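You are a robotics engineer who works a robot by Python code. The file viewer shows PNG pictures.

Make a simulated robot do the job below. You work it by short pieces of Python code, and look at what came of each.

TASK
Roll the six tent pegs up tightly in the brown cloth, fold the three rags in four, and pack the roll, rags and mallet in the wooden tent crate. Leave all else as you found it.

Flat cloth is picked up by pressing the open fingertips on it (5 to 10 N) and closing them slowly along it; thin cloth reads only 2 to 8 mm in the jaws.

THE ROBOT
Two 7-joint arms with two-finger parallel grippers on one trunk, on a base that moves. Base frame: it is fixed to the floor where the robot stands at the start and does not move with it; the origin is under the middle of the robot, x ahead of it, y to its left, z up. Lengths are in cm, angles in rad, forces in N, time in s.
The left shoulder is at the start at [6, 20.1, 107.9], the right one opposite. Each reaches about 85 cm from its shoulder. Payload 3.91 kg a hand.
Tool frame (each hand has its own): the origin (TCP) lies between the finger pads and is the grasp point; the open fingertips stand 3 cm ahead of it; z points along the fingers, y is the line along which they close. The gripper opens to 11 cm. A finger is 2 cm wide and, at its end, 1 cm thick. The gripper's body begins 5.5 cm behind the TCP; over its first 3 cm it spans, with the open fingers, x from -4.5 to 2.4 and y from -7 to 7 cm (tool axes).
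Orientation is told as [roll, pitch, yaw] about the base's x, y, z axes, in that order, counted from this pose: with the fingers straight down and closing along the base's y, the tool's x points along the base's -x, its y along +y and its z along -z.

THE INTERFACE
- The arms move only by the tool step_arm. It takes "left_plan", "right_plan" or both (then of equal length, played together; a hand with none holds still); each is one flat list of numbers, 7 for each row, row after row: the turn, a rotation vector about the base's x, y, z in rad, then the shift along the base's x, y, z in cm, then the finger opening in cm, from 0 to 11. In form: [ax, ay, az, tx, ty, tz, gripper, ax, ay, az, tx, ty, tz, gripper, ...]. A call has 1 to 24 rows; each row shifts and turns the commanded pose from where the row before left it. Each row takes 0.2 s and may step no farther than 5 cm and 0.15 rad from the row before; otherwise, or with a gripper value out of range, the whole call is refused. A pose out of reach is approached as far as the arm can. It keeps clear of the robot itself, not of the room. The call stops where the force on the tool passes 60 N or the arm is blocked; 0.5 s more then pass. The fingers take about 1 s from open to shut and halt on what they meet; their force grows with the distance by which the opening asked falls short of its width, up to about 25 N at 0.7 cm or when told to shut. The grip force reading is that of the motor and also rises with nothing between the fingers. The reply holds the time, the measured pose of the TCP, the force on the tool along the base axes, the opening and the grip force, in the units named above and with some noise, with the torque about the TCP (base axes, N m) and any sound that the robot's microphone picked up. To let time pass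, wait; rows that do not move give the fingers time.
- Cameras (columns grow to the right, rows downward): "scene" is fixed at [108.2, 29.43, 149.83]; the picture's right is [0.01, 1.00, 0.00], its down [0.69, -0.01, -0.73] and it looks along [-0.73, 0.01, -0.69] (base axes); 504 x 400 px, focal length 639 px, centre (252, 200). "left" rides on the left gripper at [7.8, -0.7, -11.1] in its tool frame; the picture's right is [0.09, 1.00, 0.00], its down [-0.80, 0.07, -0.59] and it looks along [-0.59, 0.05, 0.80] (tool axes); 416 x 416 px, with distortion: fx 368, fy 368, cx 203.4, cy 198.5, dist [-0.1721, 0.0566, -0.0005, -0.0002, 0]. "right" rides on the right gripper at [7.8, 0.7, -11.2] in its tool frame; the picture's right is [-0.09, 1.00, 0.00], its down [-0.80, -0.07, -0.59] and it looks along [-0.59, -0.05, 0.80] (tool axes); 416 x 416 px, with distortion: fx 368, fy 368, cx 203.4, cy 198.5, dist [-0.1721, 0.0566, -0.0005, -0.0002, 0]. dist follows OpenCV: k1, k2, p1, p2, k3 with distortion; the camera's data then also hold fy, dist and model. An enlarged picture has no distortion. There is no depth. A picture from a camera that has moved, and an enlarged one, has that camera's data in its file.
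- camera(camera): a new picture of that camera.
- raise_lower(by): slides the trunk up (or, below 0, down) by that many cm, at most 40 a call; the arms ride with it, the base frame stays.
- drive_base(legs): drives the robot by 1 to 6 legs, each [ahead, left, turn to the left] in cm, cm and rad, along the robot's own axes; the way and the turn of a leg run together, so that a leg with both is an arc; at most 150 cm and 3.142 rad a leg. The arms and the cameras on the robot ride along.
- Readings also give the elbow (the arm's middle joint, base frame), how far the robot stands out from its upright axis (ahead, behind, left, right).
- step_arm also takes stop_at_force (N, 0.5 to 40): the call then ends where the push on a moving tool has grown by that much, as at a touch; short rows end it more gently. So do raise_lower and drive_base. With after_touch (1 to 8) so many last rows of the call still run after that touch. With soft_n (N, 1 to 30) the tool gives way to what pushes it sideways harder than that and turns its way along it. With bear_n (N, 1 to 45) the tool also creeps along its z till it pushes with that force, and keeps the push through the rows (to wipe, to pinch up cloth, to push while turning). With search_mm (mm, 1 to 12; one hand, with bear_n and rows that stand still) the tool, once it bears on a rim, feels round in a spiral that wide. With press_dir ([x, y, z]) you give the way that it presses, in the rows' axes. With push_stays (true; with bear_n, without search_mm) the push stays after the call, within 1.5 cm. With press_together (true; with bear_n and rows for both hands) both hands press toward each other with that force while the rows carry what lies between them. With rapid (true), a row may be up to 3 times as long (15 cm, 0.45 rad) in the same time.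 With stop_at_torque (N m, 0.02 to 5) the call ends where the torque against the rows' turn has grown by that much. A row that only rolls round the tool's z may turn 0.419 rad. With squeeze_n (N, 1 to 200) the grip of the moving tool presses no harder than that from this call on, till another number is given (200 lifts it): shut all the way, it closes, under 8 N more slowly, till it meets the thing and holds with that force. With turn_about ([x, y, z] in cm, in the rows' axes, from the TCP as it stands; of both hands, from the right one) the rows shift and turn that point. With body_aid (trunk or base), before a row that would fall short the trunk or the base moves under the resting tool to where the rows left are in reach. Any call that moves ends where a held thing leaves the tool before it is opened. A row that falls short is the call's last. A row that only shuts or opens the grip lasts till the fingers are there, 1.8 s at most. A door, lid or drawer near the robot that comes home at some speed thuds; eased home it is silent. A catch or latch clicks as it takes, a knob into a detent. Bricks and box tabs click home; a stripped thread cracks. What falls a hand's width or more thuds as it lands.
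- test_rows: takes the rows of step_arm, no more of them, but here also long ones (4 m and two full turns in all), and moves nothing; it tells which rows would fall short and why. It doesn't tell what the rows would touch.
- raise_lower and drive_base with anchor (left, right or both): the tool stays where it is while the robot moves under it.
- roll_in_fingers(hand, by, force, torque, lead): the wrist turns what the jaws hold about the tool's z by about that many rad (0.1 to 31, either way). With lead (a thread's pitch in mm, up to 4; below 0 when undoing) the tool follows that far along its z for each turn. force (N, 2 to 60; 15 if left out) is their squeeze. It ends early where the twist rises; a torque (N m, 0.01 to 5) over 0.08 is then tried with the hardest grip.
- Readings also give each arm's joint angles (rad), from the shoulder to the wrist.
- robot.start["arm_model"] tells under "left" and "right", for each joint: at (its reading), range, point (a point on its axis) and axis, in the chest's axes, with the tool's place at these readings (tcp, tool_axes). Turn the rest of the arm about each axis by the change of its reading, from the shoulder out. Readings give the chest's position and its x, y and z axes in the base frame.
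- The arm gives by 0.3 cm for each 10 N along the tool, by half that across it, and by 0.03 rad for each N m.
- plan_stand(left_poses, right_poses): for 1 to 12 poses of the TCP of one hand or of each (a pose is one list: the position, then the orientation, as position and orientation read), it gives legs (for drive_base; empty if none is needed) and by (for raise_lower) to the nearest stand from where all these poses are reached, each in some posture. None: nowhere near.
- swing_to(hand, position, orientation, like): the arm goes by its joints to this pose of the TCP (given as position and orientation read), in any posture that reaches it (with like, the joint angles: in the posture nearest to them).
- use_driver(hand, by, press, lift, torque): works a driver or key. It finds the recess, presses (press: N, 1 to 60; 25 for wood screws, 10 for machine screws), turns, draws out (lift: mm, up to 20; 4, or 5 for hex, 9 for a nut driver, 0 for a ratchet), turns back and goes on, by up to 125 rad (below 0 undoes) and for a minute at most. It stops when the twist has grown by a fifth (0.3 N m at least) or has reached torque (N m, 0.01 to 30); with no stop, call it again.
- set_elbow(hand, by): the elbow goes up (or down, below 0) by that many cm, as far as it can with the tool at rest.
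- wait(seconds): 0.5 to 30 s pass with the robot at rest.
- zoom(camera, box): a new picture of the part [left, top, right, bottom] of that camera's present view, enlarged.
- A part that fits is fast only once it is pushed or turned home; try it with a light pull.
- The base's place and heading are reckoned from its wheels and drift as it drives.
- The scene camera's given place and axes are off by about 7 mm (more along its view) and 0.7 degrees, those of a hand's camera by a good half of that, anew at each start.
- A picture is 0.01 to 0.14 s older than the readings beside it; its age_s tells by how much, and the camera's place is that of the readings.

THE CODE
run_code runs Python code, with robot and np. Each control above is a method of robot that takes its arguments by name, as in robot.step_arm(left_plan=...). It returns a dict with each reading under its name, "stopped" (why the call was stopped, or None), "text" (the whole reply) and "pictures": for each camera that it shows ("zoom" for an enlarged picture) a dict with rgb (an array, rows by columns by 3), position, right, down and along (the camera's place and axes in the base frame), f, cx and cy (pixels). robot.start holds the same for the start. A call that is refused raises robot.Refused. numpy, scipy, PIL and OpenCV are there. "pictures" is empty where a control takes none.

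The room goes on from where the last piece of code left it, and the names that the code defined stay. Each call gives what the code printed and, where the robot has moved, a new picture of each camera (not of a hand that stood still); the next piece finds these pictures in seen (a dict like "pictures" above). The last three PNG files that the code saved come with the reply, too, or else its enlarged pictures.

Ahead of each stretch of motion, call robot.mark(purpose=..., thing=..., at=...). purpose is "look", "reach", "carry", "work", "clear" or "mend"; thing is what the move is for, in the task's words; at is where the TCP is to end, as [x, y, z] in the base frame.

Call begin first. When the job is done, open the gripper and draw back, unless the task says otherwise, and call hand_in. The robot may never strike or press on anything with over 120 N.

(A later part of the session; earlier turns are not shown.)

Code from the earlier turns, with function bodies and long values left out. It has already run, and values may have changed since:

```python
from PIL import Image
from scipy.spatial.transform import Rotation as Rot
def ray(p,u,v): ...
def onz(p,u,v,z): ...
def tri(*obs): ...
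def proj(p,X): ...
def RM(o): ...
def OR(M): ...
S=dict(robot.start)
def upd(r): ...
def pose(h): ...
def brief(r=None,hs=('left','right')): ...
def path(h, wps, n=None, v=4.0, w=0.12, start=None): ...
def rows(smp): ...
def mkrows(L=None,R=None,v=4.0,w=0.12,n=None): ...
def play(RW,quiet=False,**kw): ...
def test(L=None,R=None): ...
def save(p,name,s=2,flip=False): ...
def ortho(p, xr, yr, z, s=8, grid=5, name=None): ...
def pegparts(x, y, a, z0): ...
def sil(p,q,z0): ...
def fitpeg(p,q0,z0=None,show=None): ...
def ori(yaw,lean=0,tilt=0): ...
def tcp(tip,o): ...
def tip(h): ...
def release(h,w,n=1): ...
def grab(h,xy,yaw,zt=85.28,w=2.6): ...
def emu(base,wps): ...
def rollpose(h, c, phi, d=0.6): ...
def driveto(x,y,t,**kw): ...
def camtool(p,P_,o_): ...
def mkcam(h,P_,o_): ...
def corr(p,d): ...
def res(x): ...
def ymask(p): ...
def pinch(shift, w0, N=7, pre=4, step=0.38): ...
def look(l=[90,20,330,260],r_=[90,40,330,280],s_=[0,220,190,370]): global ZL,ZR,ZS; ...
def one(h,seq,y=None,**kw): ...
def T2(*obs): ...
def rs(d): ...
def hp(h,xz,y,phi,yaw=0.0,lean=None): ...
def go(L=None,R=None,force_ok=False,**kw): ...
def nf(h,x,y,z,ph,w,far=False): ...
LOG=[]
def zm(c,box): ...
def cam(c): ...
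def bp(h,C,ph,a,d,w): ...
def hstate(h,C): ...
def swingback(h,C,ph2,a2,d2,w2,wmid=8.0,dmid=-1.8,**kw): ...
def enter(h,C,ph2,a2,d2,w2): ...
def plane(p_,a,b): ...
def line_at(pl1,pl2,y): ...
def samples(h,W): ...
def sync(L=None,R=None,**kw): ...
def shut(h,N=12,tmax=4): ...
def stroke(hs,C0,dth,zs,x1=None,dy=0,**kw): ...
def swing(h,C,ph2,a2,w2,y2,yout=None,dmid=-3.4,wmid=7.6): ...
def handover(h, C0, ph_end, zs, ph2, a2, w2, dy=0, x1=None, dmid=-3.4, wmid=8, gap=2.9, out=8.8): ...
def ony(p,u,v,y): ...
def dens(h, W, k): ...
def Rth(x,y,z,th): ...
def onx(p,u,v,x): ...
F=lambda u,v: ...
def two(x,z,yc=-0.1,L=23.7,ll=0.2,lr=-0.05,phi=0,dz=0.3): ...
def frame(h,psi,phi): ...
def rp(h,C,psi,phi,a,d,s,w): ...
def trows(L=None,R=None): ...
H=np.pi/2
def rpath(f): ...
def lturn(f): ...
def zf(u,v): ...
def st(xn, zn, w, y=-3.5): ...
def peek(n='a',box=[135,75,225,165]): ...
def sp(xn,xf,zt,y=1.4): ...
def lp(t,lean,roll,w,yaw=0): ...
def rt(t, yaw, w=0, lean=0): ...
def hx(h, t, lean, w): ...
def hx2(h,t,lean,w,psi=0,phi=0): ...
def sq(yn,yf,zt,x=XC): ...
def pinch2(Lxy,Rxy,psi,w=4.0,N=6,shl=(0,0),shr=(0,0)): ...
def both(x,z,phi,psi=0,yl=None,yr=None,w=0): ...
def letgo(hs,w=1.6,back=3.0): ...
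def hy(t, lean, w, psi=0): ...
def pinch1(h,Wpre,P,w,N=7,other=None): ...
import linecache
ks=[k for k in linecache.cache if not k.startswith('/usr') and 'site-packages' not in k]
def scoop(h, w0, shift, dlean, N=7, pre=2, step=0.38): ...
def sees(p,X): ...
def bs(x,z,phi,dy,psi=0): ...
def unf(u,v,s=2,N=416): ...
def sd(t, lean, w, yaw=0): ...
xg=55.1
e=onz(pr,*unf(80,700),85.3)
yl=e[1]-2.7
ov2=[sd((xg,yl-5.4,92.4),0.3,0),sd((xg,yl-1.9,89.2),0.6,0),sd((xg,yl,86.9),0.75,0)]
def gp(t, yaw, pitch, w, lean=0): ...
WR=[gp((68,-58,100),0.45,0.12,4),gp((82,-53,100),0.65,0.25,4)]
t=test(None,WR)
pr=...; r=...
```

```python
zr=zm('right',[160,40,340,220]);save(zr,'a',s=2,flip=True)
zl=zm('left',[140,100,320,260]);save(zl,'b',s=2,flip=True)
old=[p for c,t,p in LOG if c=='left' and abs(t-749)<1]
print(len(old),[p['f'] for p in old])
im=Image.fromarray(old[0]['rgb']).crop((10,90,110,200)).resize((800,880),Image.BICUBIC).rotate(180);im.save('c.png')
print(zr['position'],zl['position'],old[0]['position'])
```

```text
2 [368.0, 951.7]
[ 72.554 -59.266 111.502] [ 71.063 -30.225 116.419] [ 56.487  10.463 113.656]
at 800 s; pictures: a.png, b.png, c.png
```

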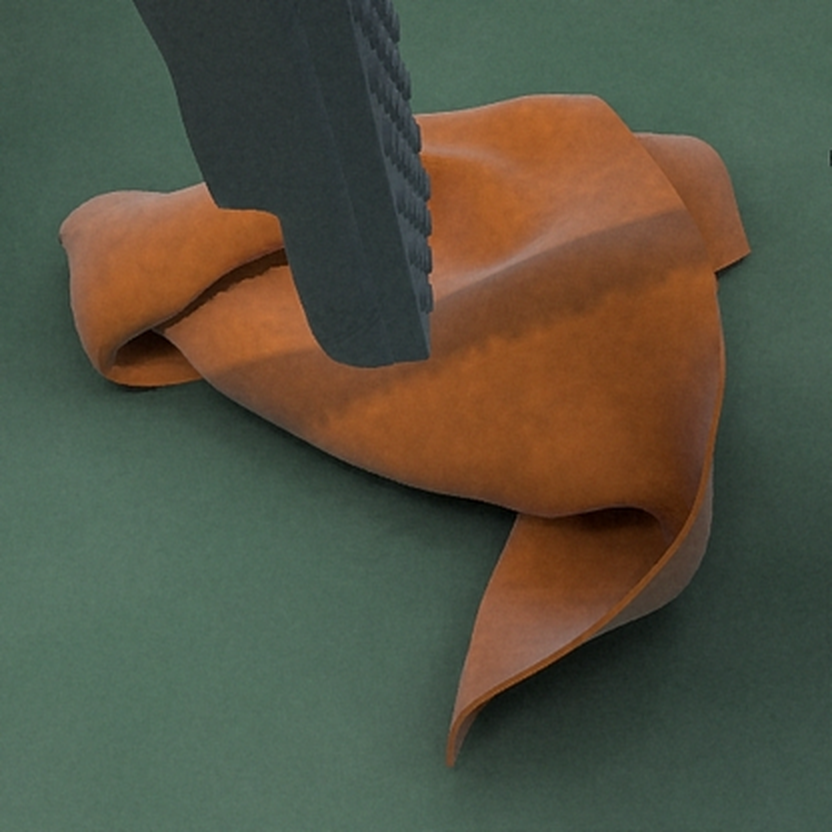

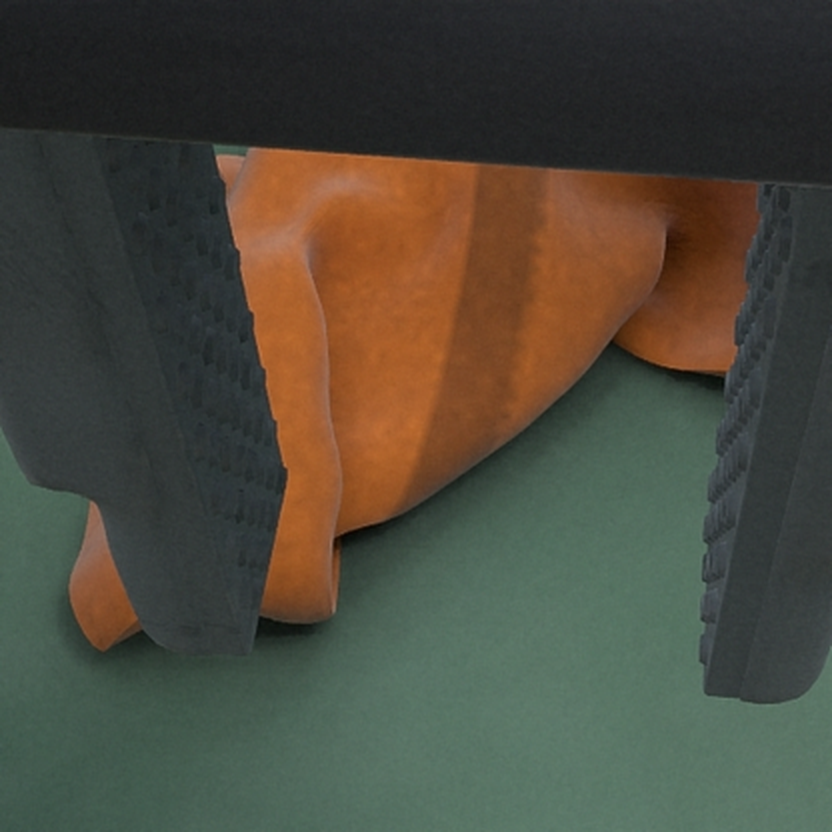

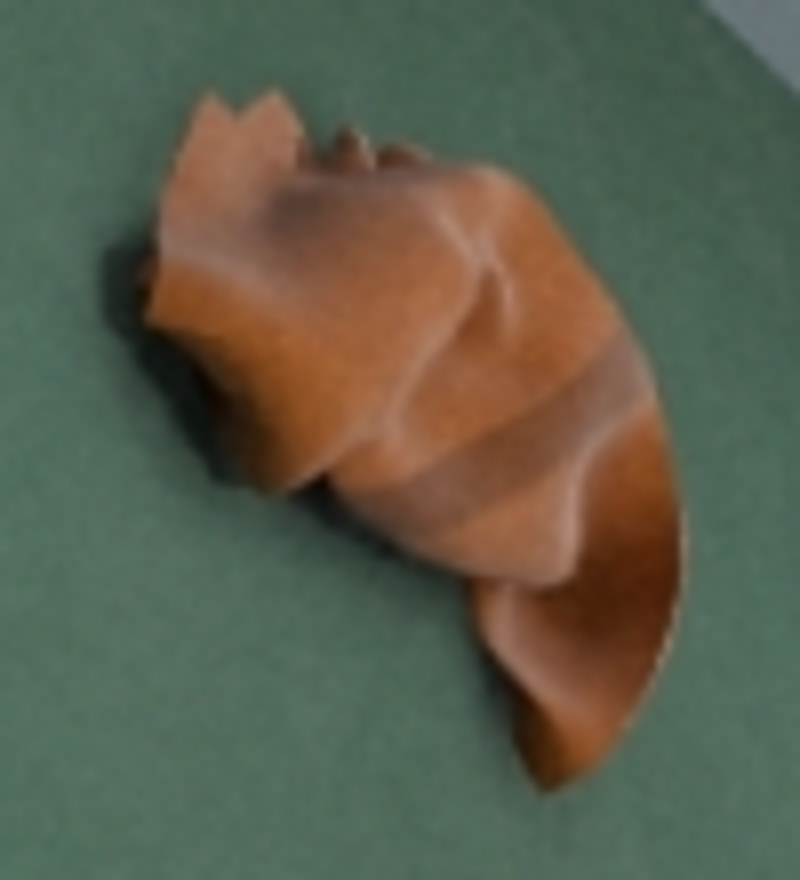

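```python
po=old[0]
def oc(u,v): # from the 8x crop (rotated) to 2x coordinates
    return ((110-u/8)*2,(200-v/8)*2)
print('A',T2((zr,*F(451,766)),(po,*oc(545,793))))
print('A on table',onz(zr,*zf(451,766),85.15))
print('stripe end',T2((zr,*F(700,240)),(po,*oc(640,355))))
print('edge mid',T2((zr,*F(690,520)),(po,*oc(672,630))))
print('edge near',T2((zr,*F(470,705)),(po,*oc(600,755))))
print('other edge',onz(zr,*zf(480,600),85.2),onz(zr,*zf(518,515),85.2))
ortho(zr,(78,104),(-58,-30),86,s=28,grid=2,name='a')
# side views
c=[(i,c_,round(t)) for i,(c_,t,p) in enumerate(LOG) if c_!='scene' and t>660 and sees(p,(85,-49,86))];print(c)
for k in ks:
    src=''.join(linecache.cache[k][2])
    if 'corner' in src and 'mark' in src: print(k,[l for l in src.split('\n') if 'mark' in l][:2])
```

```text
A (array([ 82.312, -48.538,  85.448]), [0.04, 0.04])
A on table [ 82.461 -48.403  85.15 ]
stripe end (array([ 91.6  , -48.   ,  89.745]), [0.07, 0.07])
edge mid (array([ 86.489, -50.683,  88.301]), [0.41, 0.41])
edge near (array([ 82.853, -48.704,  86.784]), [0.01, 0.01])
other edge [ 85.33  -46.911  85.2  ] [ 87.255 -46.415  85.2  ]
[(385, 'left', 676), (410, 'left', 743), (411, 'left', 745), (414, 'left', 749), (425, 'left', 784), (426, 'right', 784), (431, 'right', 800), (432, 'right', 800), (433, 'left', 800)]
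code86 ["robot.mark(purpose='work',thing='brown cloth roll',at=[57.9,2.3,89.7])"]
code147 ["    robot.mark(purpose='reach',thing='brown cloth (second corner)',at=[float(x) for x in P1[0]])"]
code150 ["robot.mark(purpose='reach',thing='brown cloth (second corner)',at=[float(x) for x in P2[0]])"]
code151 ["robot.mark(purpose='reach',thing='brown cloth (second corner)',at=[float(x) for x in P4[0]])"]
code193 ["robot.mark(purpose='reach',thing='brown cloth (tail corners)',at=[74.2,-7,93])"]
at 800 s; pictures: a.png
```

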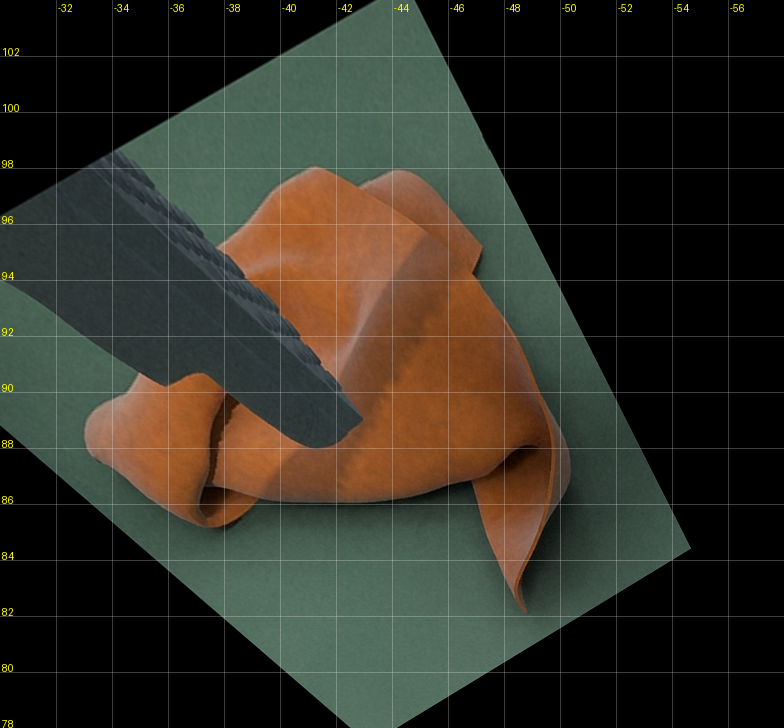

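```python
G=gp((83.4,-48.5,85.65),0,0.45,4.0)
WR=[gp((81.5,-50,93),0.25,0.4,4),gp((82.3,-48.6,88.3),0.0,0.45,4)]
WL=[hx2('left',(74,-30,102),0.4,4),hx2('left',(71,-26,101),0.9,4)]
t=test(WL,WR+[G])
if 'every row is in reach' in t['text']:
    robot.mark(purpose='reach',thing='orange rag (corner)',at=[float(a) for a in G[0]])
    go(WL,WR,v=3.2,w=0.13,quiet=True)
    pr=cam('right');save(pr,'a',flip=True)
    r=go(None,[G],v=1.0,stop_at_force=3,quiet=True)
    r=play({'right':[[0,0,0,0,0,0,w_] for w_ in (3.2,2.4,1.6,0.8,0)]},squeeze_n=20,quiet=True)
    shut('right',20)
    pr=cam('right');save(pr,'b',flip=True);pl=cam('left');save(pl,'c',flip=True)
```

```text
every row is in reach
right p [82.08, -48.59, 88.38] o [0.004, -0.452, 0.0] F [0.2, 0.1, 0.1] w 0.2 gf 24.5
  > right joints allow a turn about the tool's z of: [3.491, -4.363]
  > stops so far: 1, the hardest at 65 N
at 816 s; pictures: scene, right, left, a.png, b.png, c.png
```

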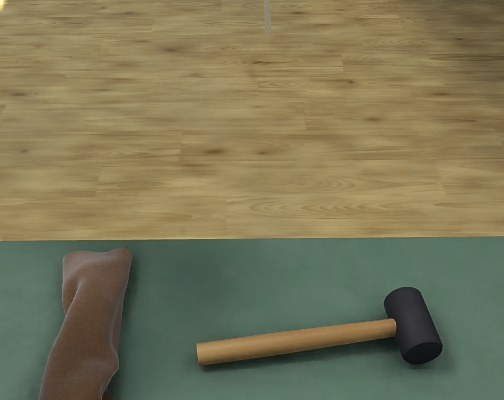

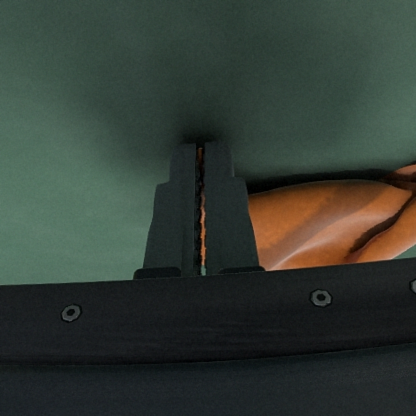

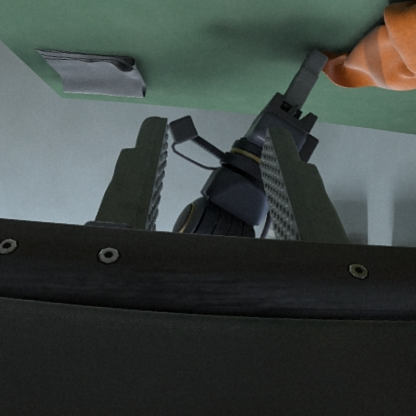

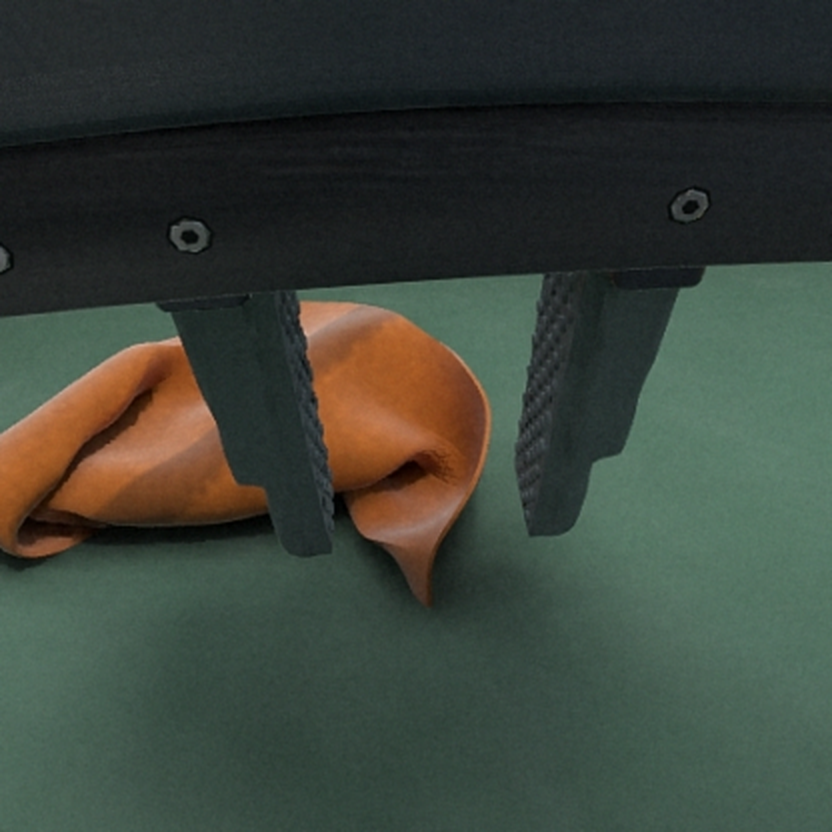

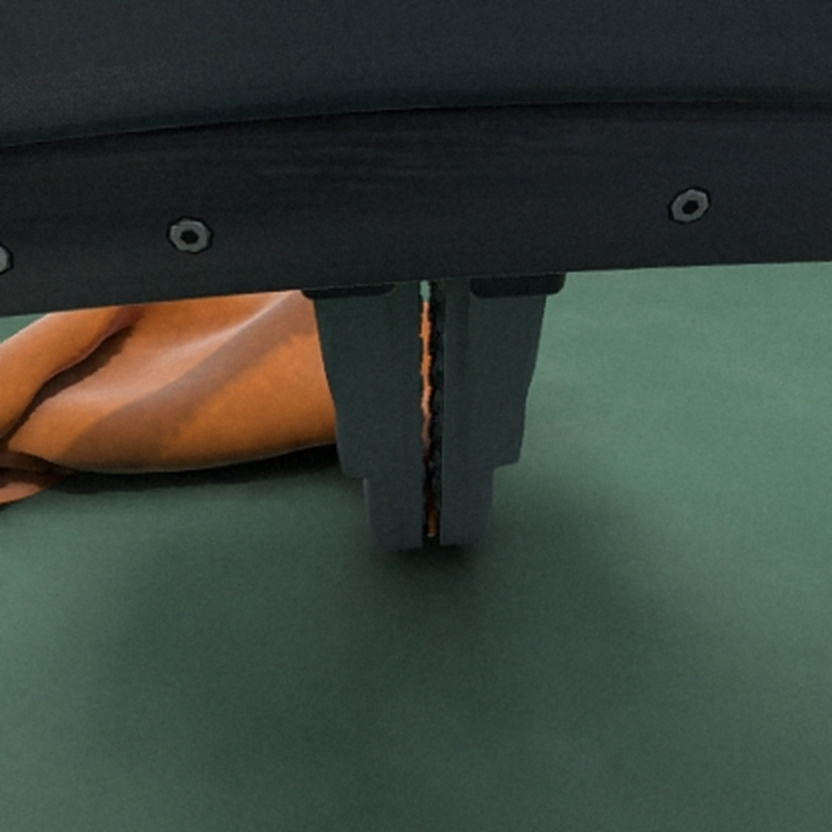

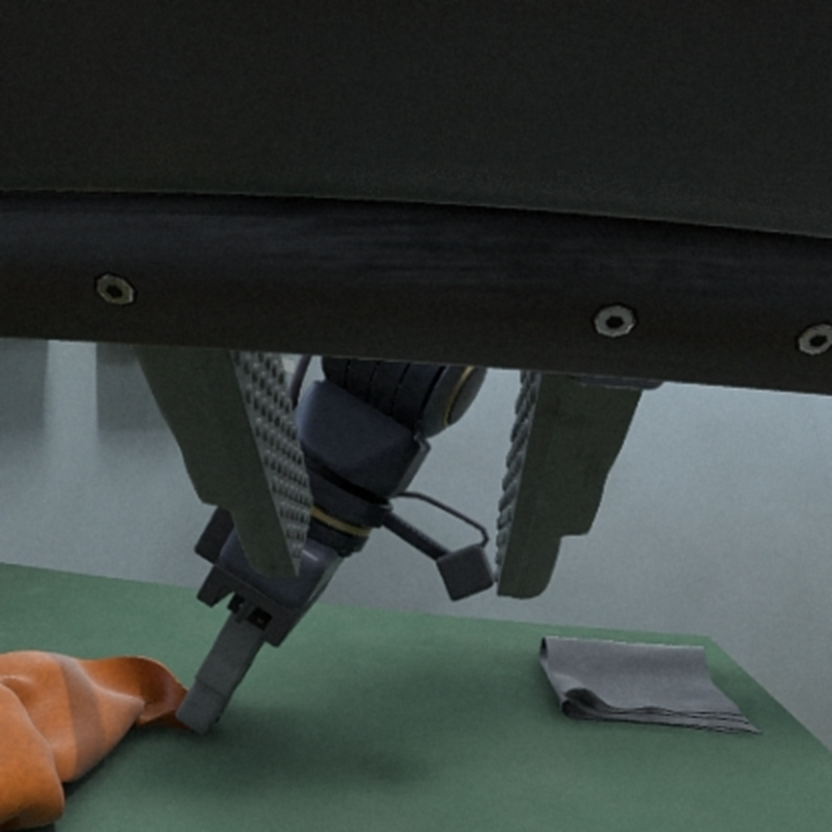

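```python
WR=[gp((84,-48.5,93),0.1,0.45,0),gp((82,-50,106),0.6,0.5,0),gp((77,-53,117),1.15,0.6,0),gp((72,-55,123),H,0.7,0)]
t=test(None,WR)
if 'every row is in reach' in t['text']:
    robot.mark(purpose='work',thing='orange rag (lift to spread it)',at=[float(a) for a in WR[-1][0]])
    r=go(None,WR,v=3.2,w=0.13)
    pl=cam('left');save(pl,'a',flip=True);pr=cam('right');save(pr,'b',flip=True)
```

```text
every row is in reach
right p [72.02, -56.88, 125.3] o [-0.005, -0.7, 1.571] F [-0.2, 0.2, 0.5] w 0.2 gf 24.4
  > right joints allow a turn about the tool's z of: [4.538, -2.443]
  > stops so far: 1, the hardest at 65 N
at 821 s; pictures: scene, right, a.png, b.png
```

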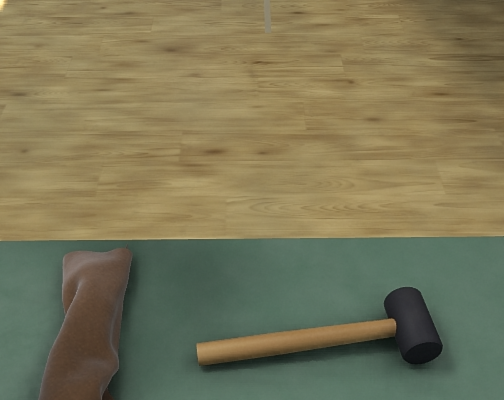

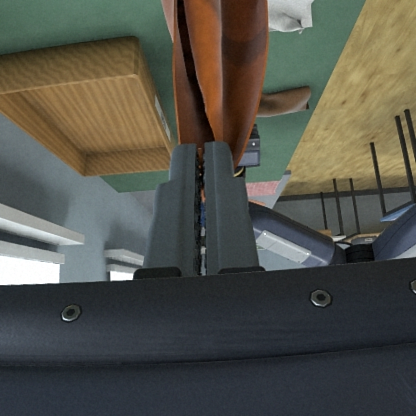

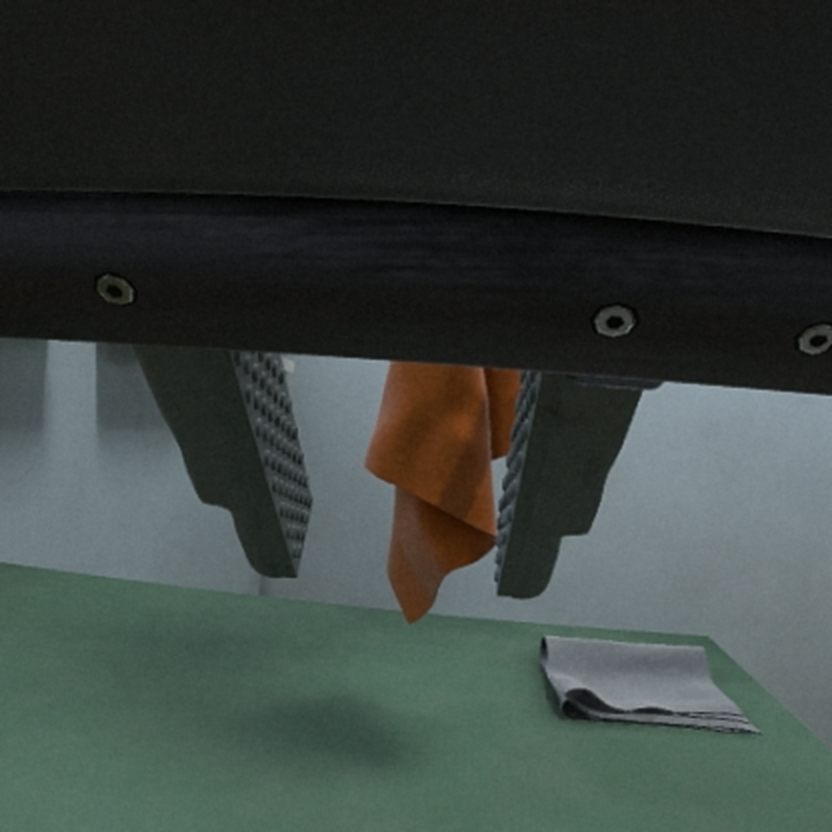

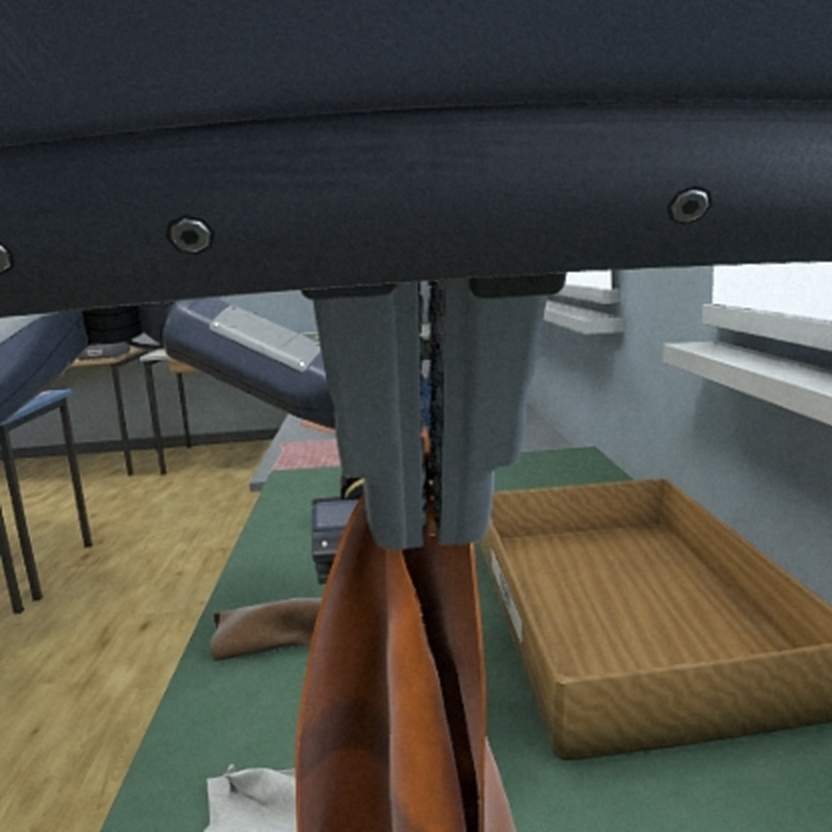

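```python
z0=zm('left',[140,90,290,240]);save(z0,'c',flip=True)
WR=[gp((72,-55,123),H,0.15,0)]
WL=[hx2('left',(73.5,-39,100),1.05,3.5)]
t=test(WL,WR)
if 'every row is in reach' in t['text']:
    robot.mark(purpose='reach',thing='orange rag (second corner)',at=[75,-47,99])
    r=go(WL,WR,v=2.5,w=0.09)
    pl=cam('left');save(pl,'a',flip=True);pr=cam('right');save(pr,'b',flip=True)
```

```text
every row is in reach
left p [73.46, -36.42, 101.48] o [0.009, -1.052, -1.578] F [-0.4, 0.0, -2.9] w 3.51 gf 0.1
right p [72.05, -55.52, 125.96] o [-0.002, -0.148, 1.569] F [-0.2, -0.1, 0.0] w 0.2 gf 25.1
  > left joints allow a turn about the tool's z of: [2.094, -5.411]
  > right joints allow a turn about the tool's z of: [4.189, -2.269]
  > stops so far: 1, the hardest at 65 N
at 826 s; pictures: scene, right, left, c.png, a.png, b.png
```

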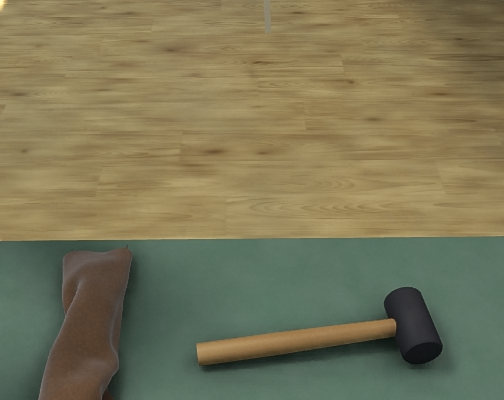

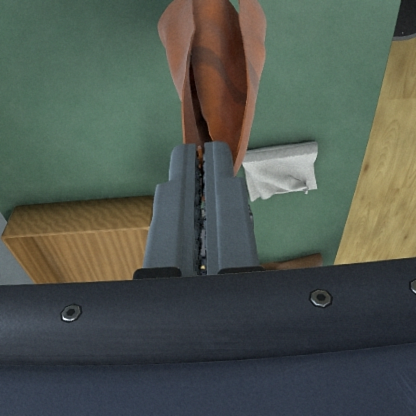

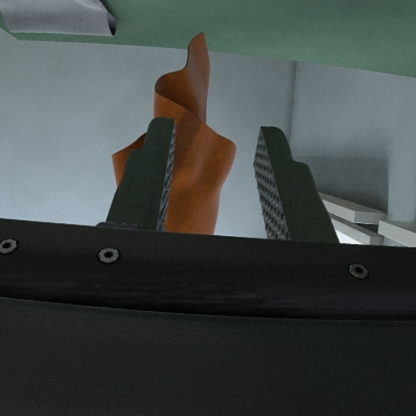

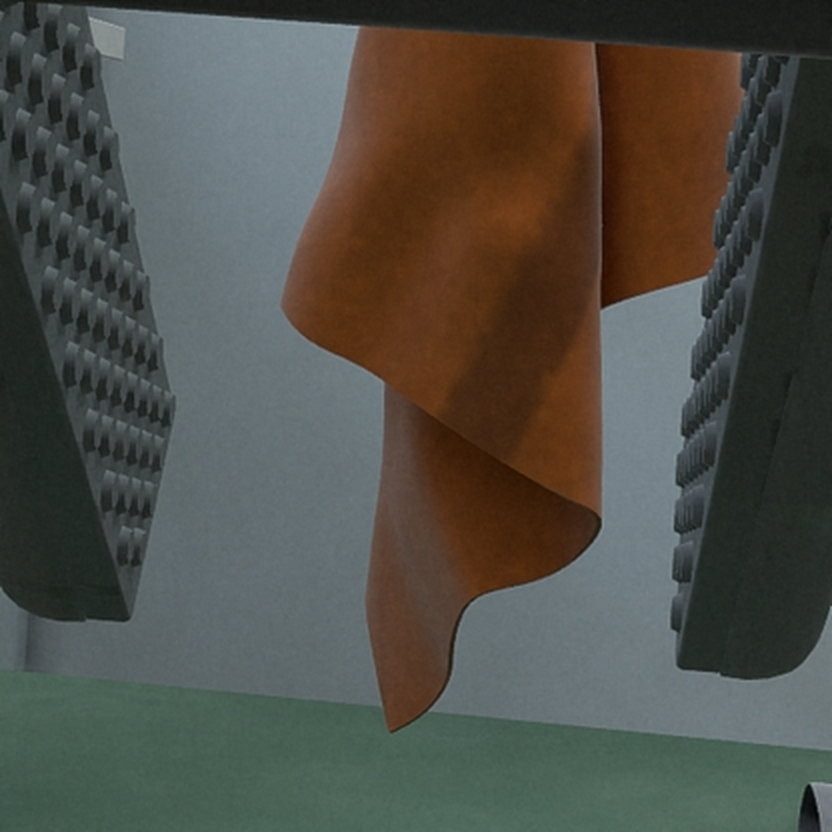

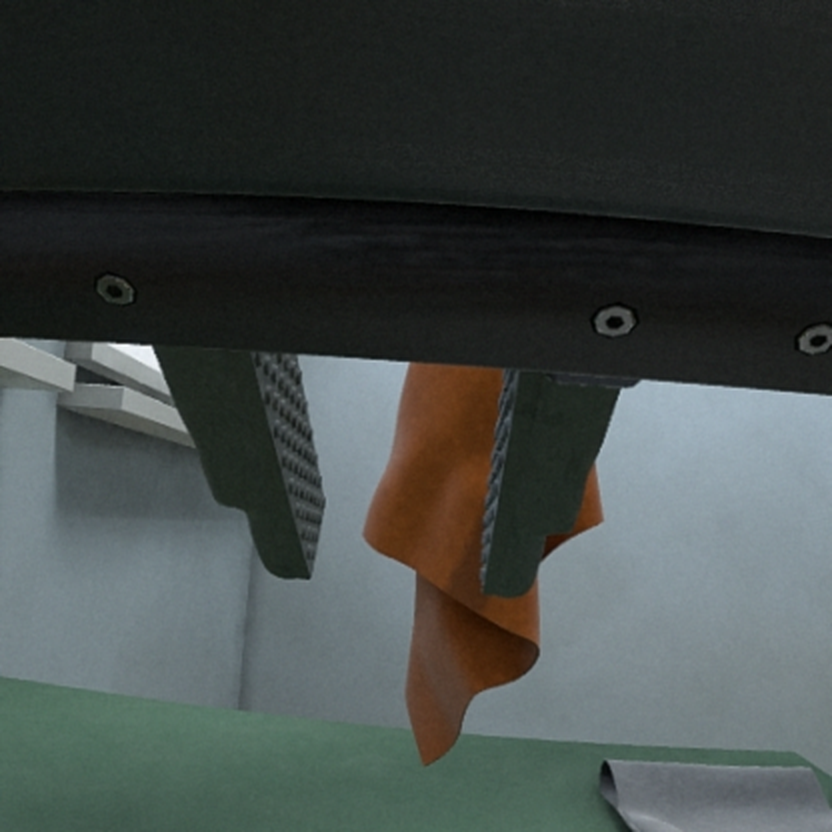

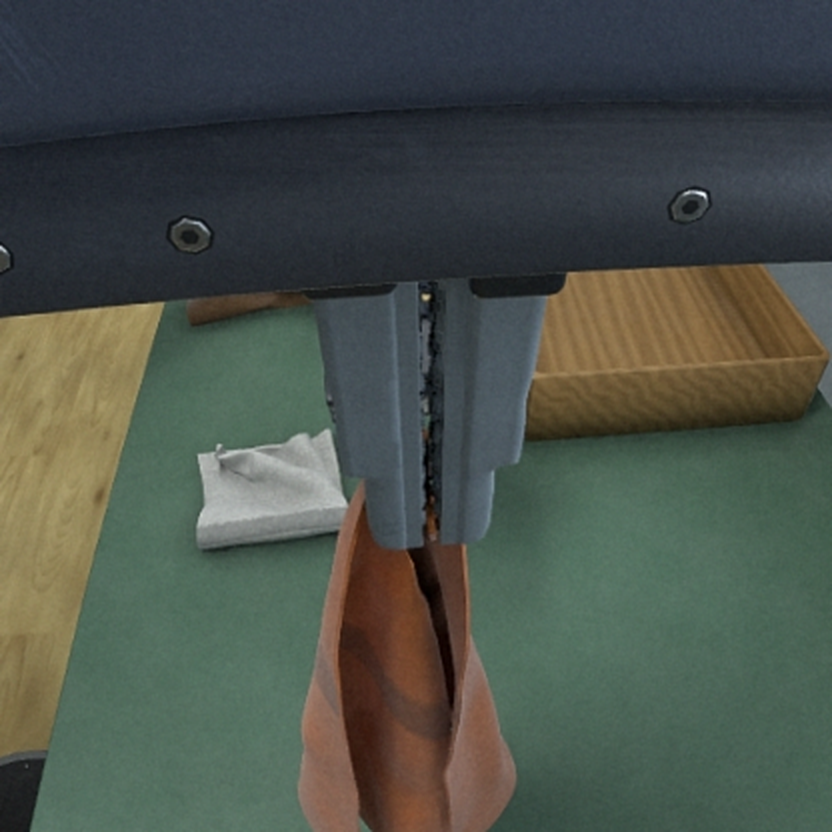

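```python
WR=[gp((72,-55,123),H-np.pi*f,0.15-0.35*f,0) for f in (0.25,0.5,0.75,1.0)]
t=test(None,WR)
if 'every row is in reach' in t['text']:
    robot.mark(purpose='work',thing='orange rag (turn its corner to the left hand)',at=[float(a) for a in WR[-1][0]])
    r=go(None,WR,v=2.5,w=0.145)
    pl=cam('left');save(pl,'a',flip=True);pr=cam('right');save(pr,'b',flip=True)
```

```text
every row is in reach
right p [71.98, -55.57, 125.97] o [0.004, 0.195, -1.569] F [-0.2, 0.0, 0.2] w 0.2 gf 24.7
  > right joints allow a turn about the tool's z of: [1.047, -5.411]
  > stops so far: 1, the hardest at 65 N
at 833 s; pictures: scene, right, a.png, b.png
```

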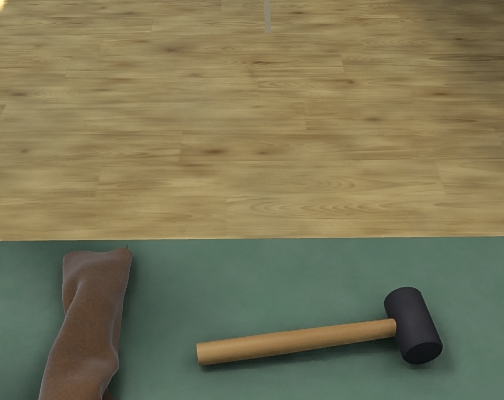

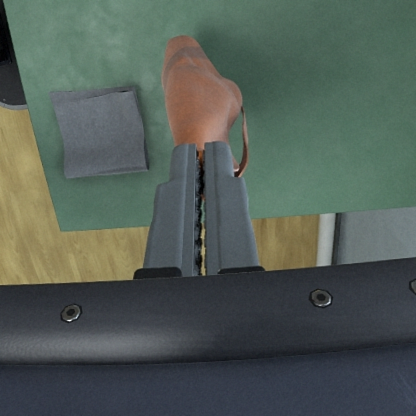

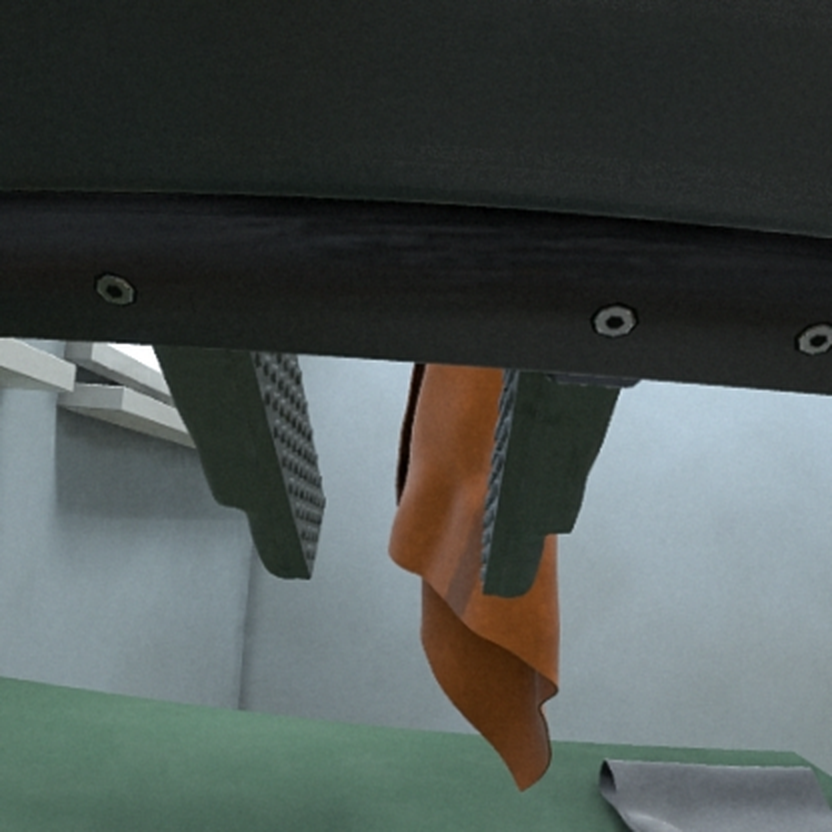

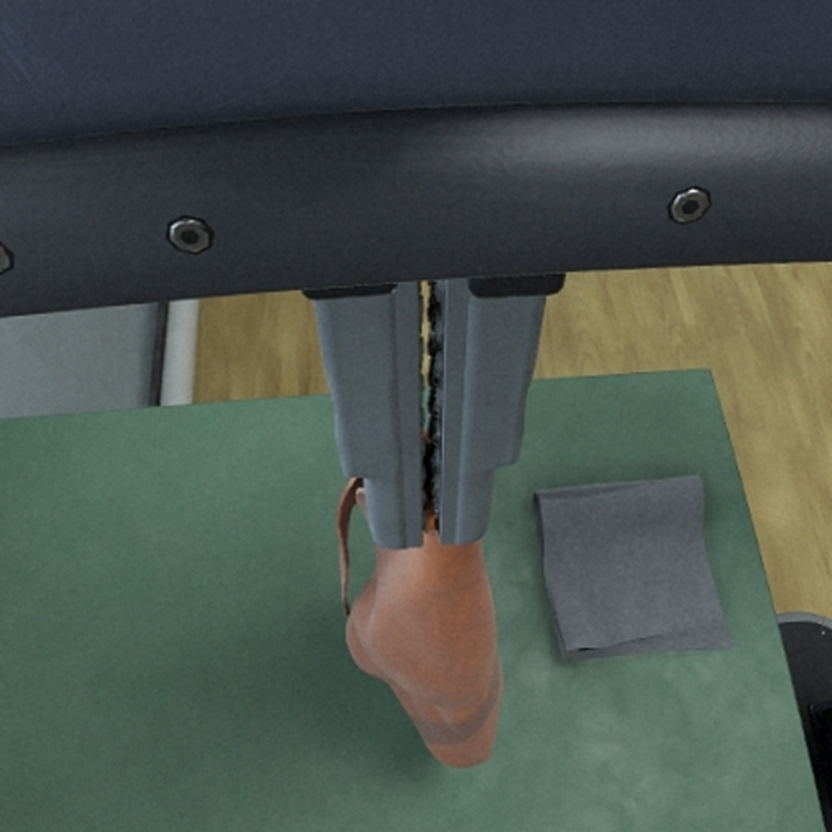

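```python
zl=zm('left',[100,15,280,245]);save(zl,'a',flip=True)
zr=zm('right',[140,20,300,200]);save(zr,'b',flip=True)
print(zl['rgb'].shape,zr['rgb'].shape)
```

```text
(416, 416, 3) (416, 416, 3)
at 835 s; pictures: a.png, b.png
```

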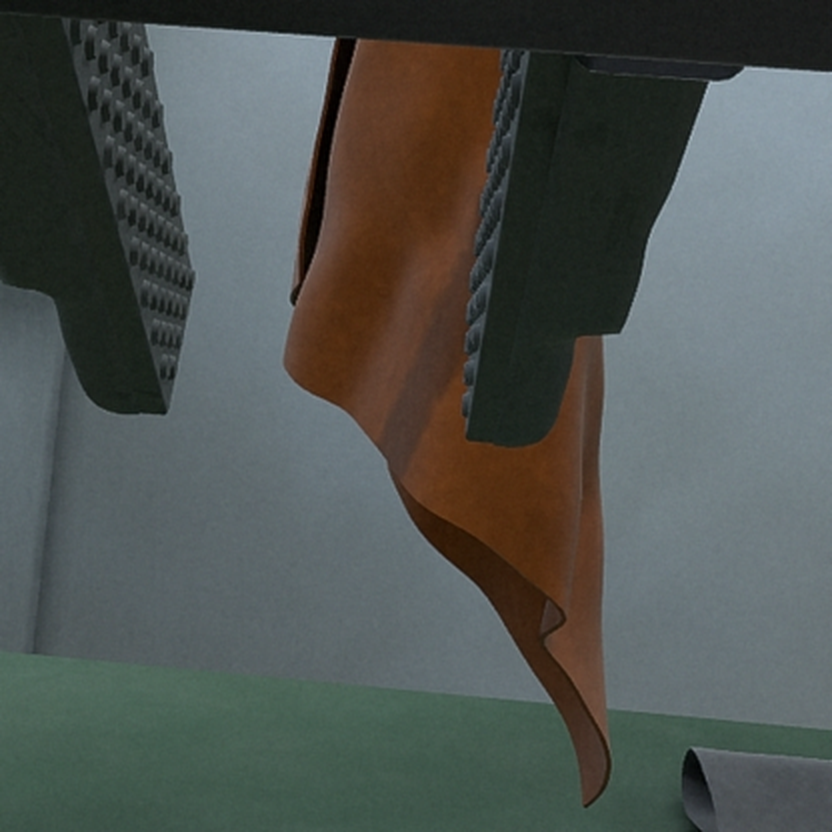

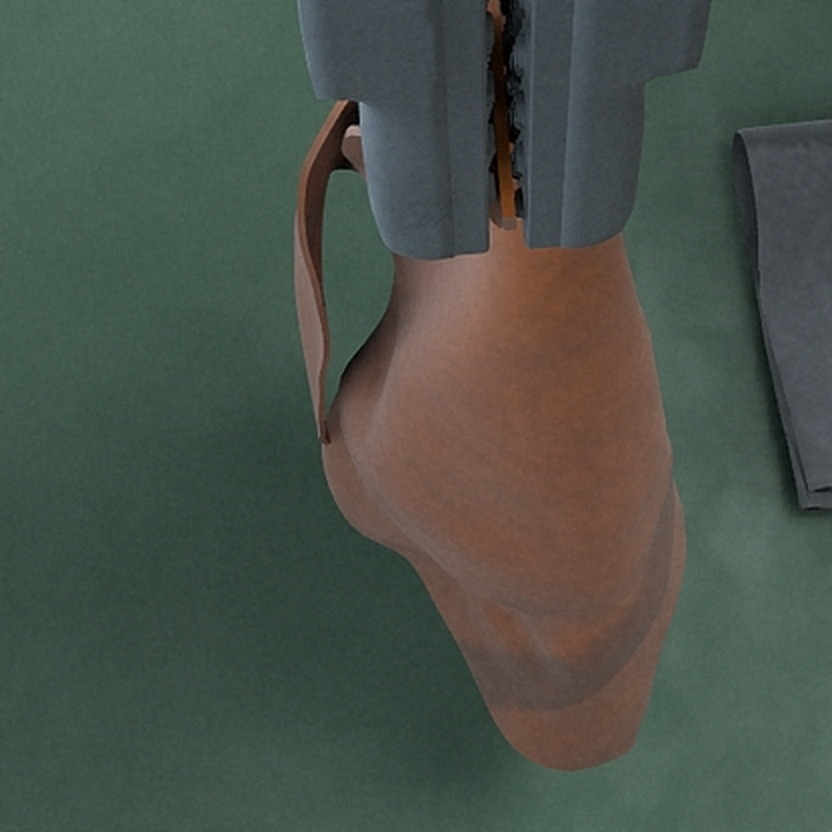

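```python
B,e=T2((zr,*F(325,443)),(zl,*F(294,303)));print('B',B,e,np.linalg.norm(B-tip('right')))
print('bulge',T2((zr,*F(323,470)),(zl,*F(285,368))))
print('hem',T2((zr,*F(405,553)),(zl,*F(350,415))))
print('stripe',T2((zr,*F(475,665)),(zl,*F(393,470))))
print('front',T2((zr,*F(570,770)),(zl,*F(563,615))))
ortho(zr,(64,80),(-64,-44),B[2],s=40,grid=1,name='a')
print(zr['position'],zl['position'])
```

```text
B [ 75.45  -56.587 100.704] [0.06, 0.06] 22.645784054997215
bulge (array([ 75.581, -56.287,  99.002]), [0.01, 0.01])
hem (array([ 73.751, -54.365,  98.083]), [0.06, 0.06])
stripe (array([ 72.44 , -51.817,  97.152]), [0.09, 0.09])
front (array([ 69.564, -49.304,  94.858]), [0.67, 0.67])
[ 72.708 -49.633 138.201] [ 72.349 -22.755 100.569]
at 835 s; pictures: a.png
```

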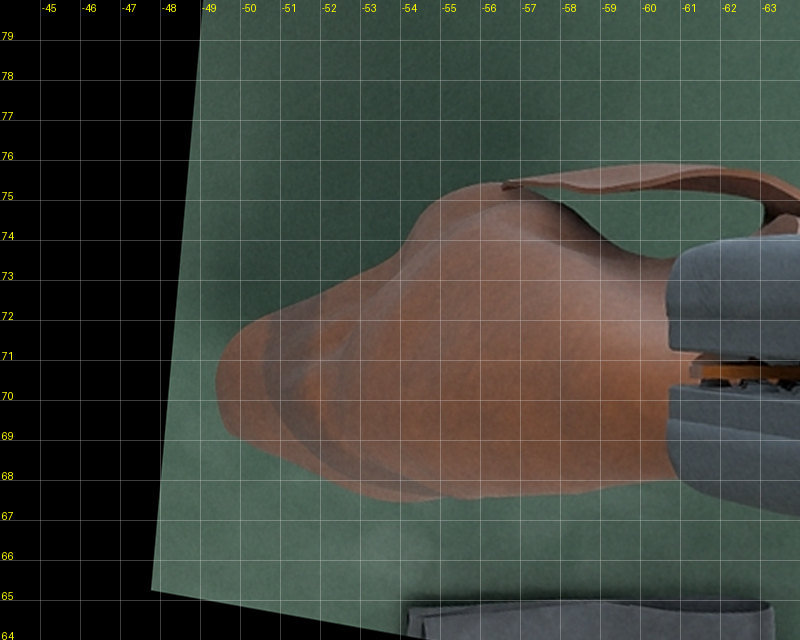

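```python
WR=[gp((72,-55,123),-H,0.55,0)]
t=test(None,WR)
if 'every row is in reach' in t['text']:
    r=go(None,WR,v=2.5,w=0.1)
    pl=cam('left');save(pl,'a',flip=True);pr=cam('right');save(pr,'b',flip=True)
```

```text
every row is in reach
right p [72.04, -53.33, 125.59] o [0.002, -0.553, -1.571] F [0.2, -0.5, -0.6] w 0.2 gf 25.2
  > right joints allow a turn about the tool's z of: [0.873, -5.236]
  > stops so far: 1, the hardest at 65 N
at 838 s; pictures: scene, right, a.png, b.png
```

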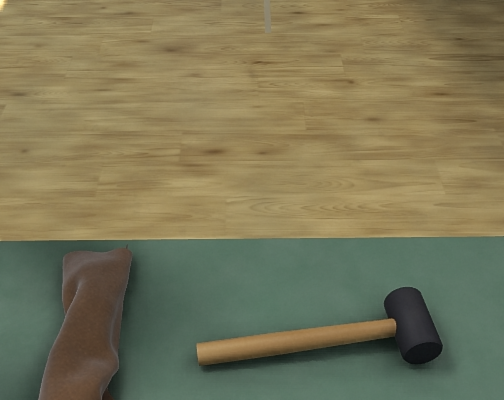

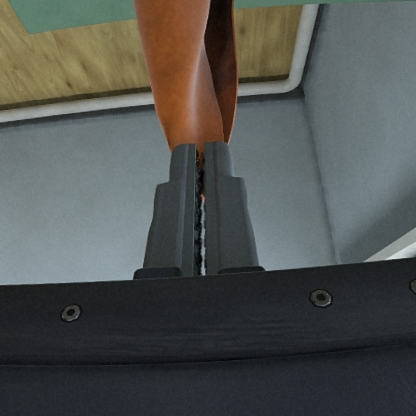

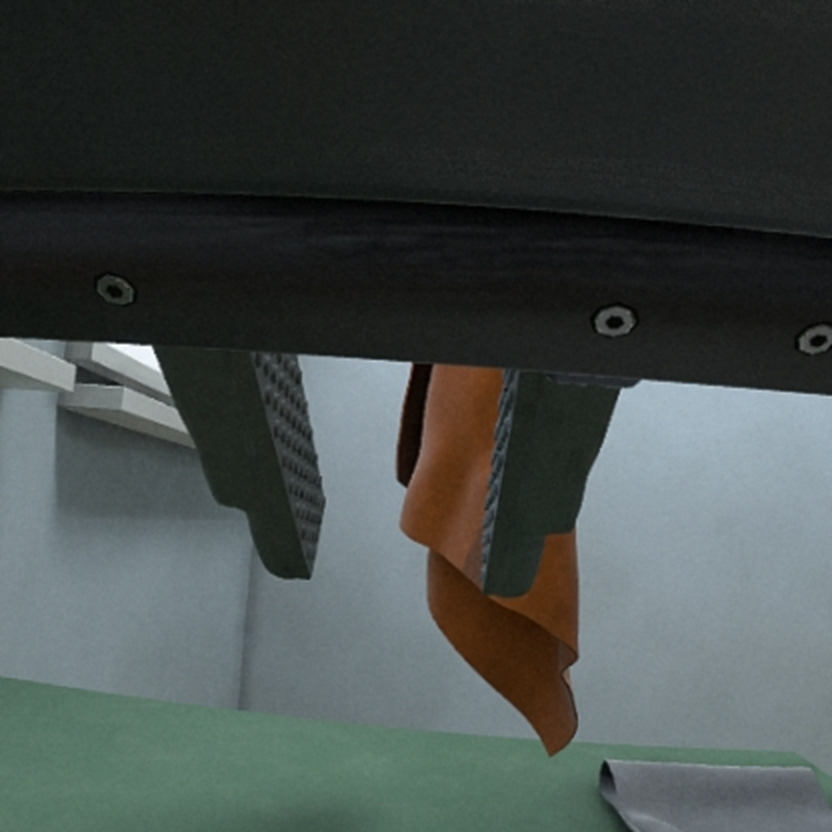

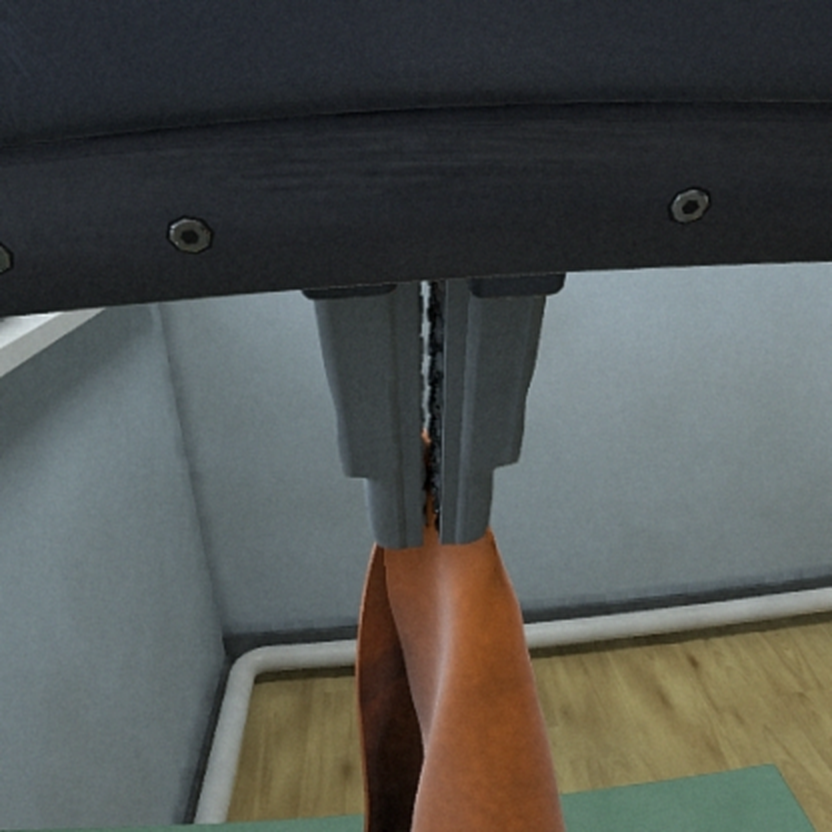

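```python
zl1=zm('left',[150,110,270,240]);save(zl1,'a',flip=True)
robot.mark(purpose='reach',thing='orange rag (second corner)',at=[75.6,-56,103.5])
r=go([hx2('left',(75.7,-50,106.5),1.05,2.4)],v=2.5)
pl=cam('left');save(pl,'b',flip=True)
zl2=zm('left',[130,20,290,200]);save(zl2,'c',flip=True)
```

```text
left p [75.83, -47.42, 107.91] o [-0.002, -1.051, -1.571] F [-0.2, 0.2, -2.9] w 2.41 gf 0.1
  > left joints allow a turn about the tool's z of: [2.269, -5.061]
  > stops so far: 1, the hardest at 65 N
at 840 s; pictures: scene, left, a.png, b.png, c.png
```

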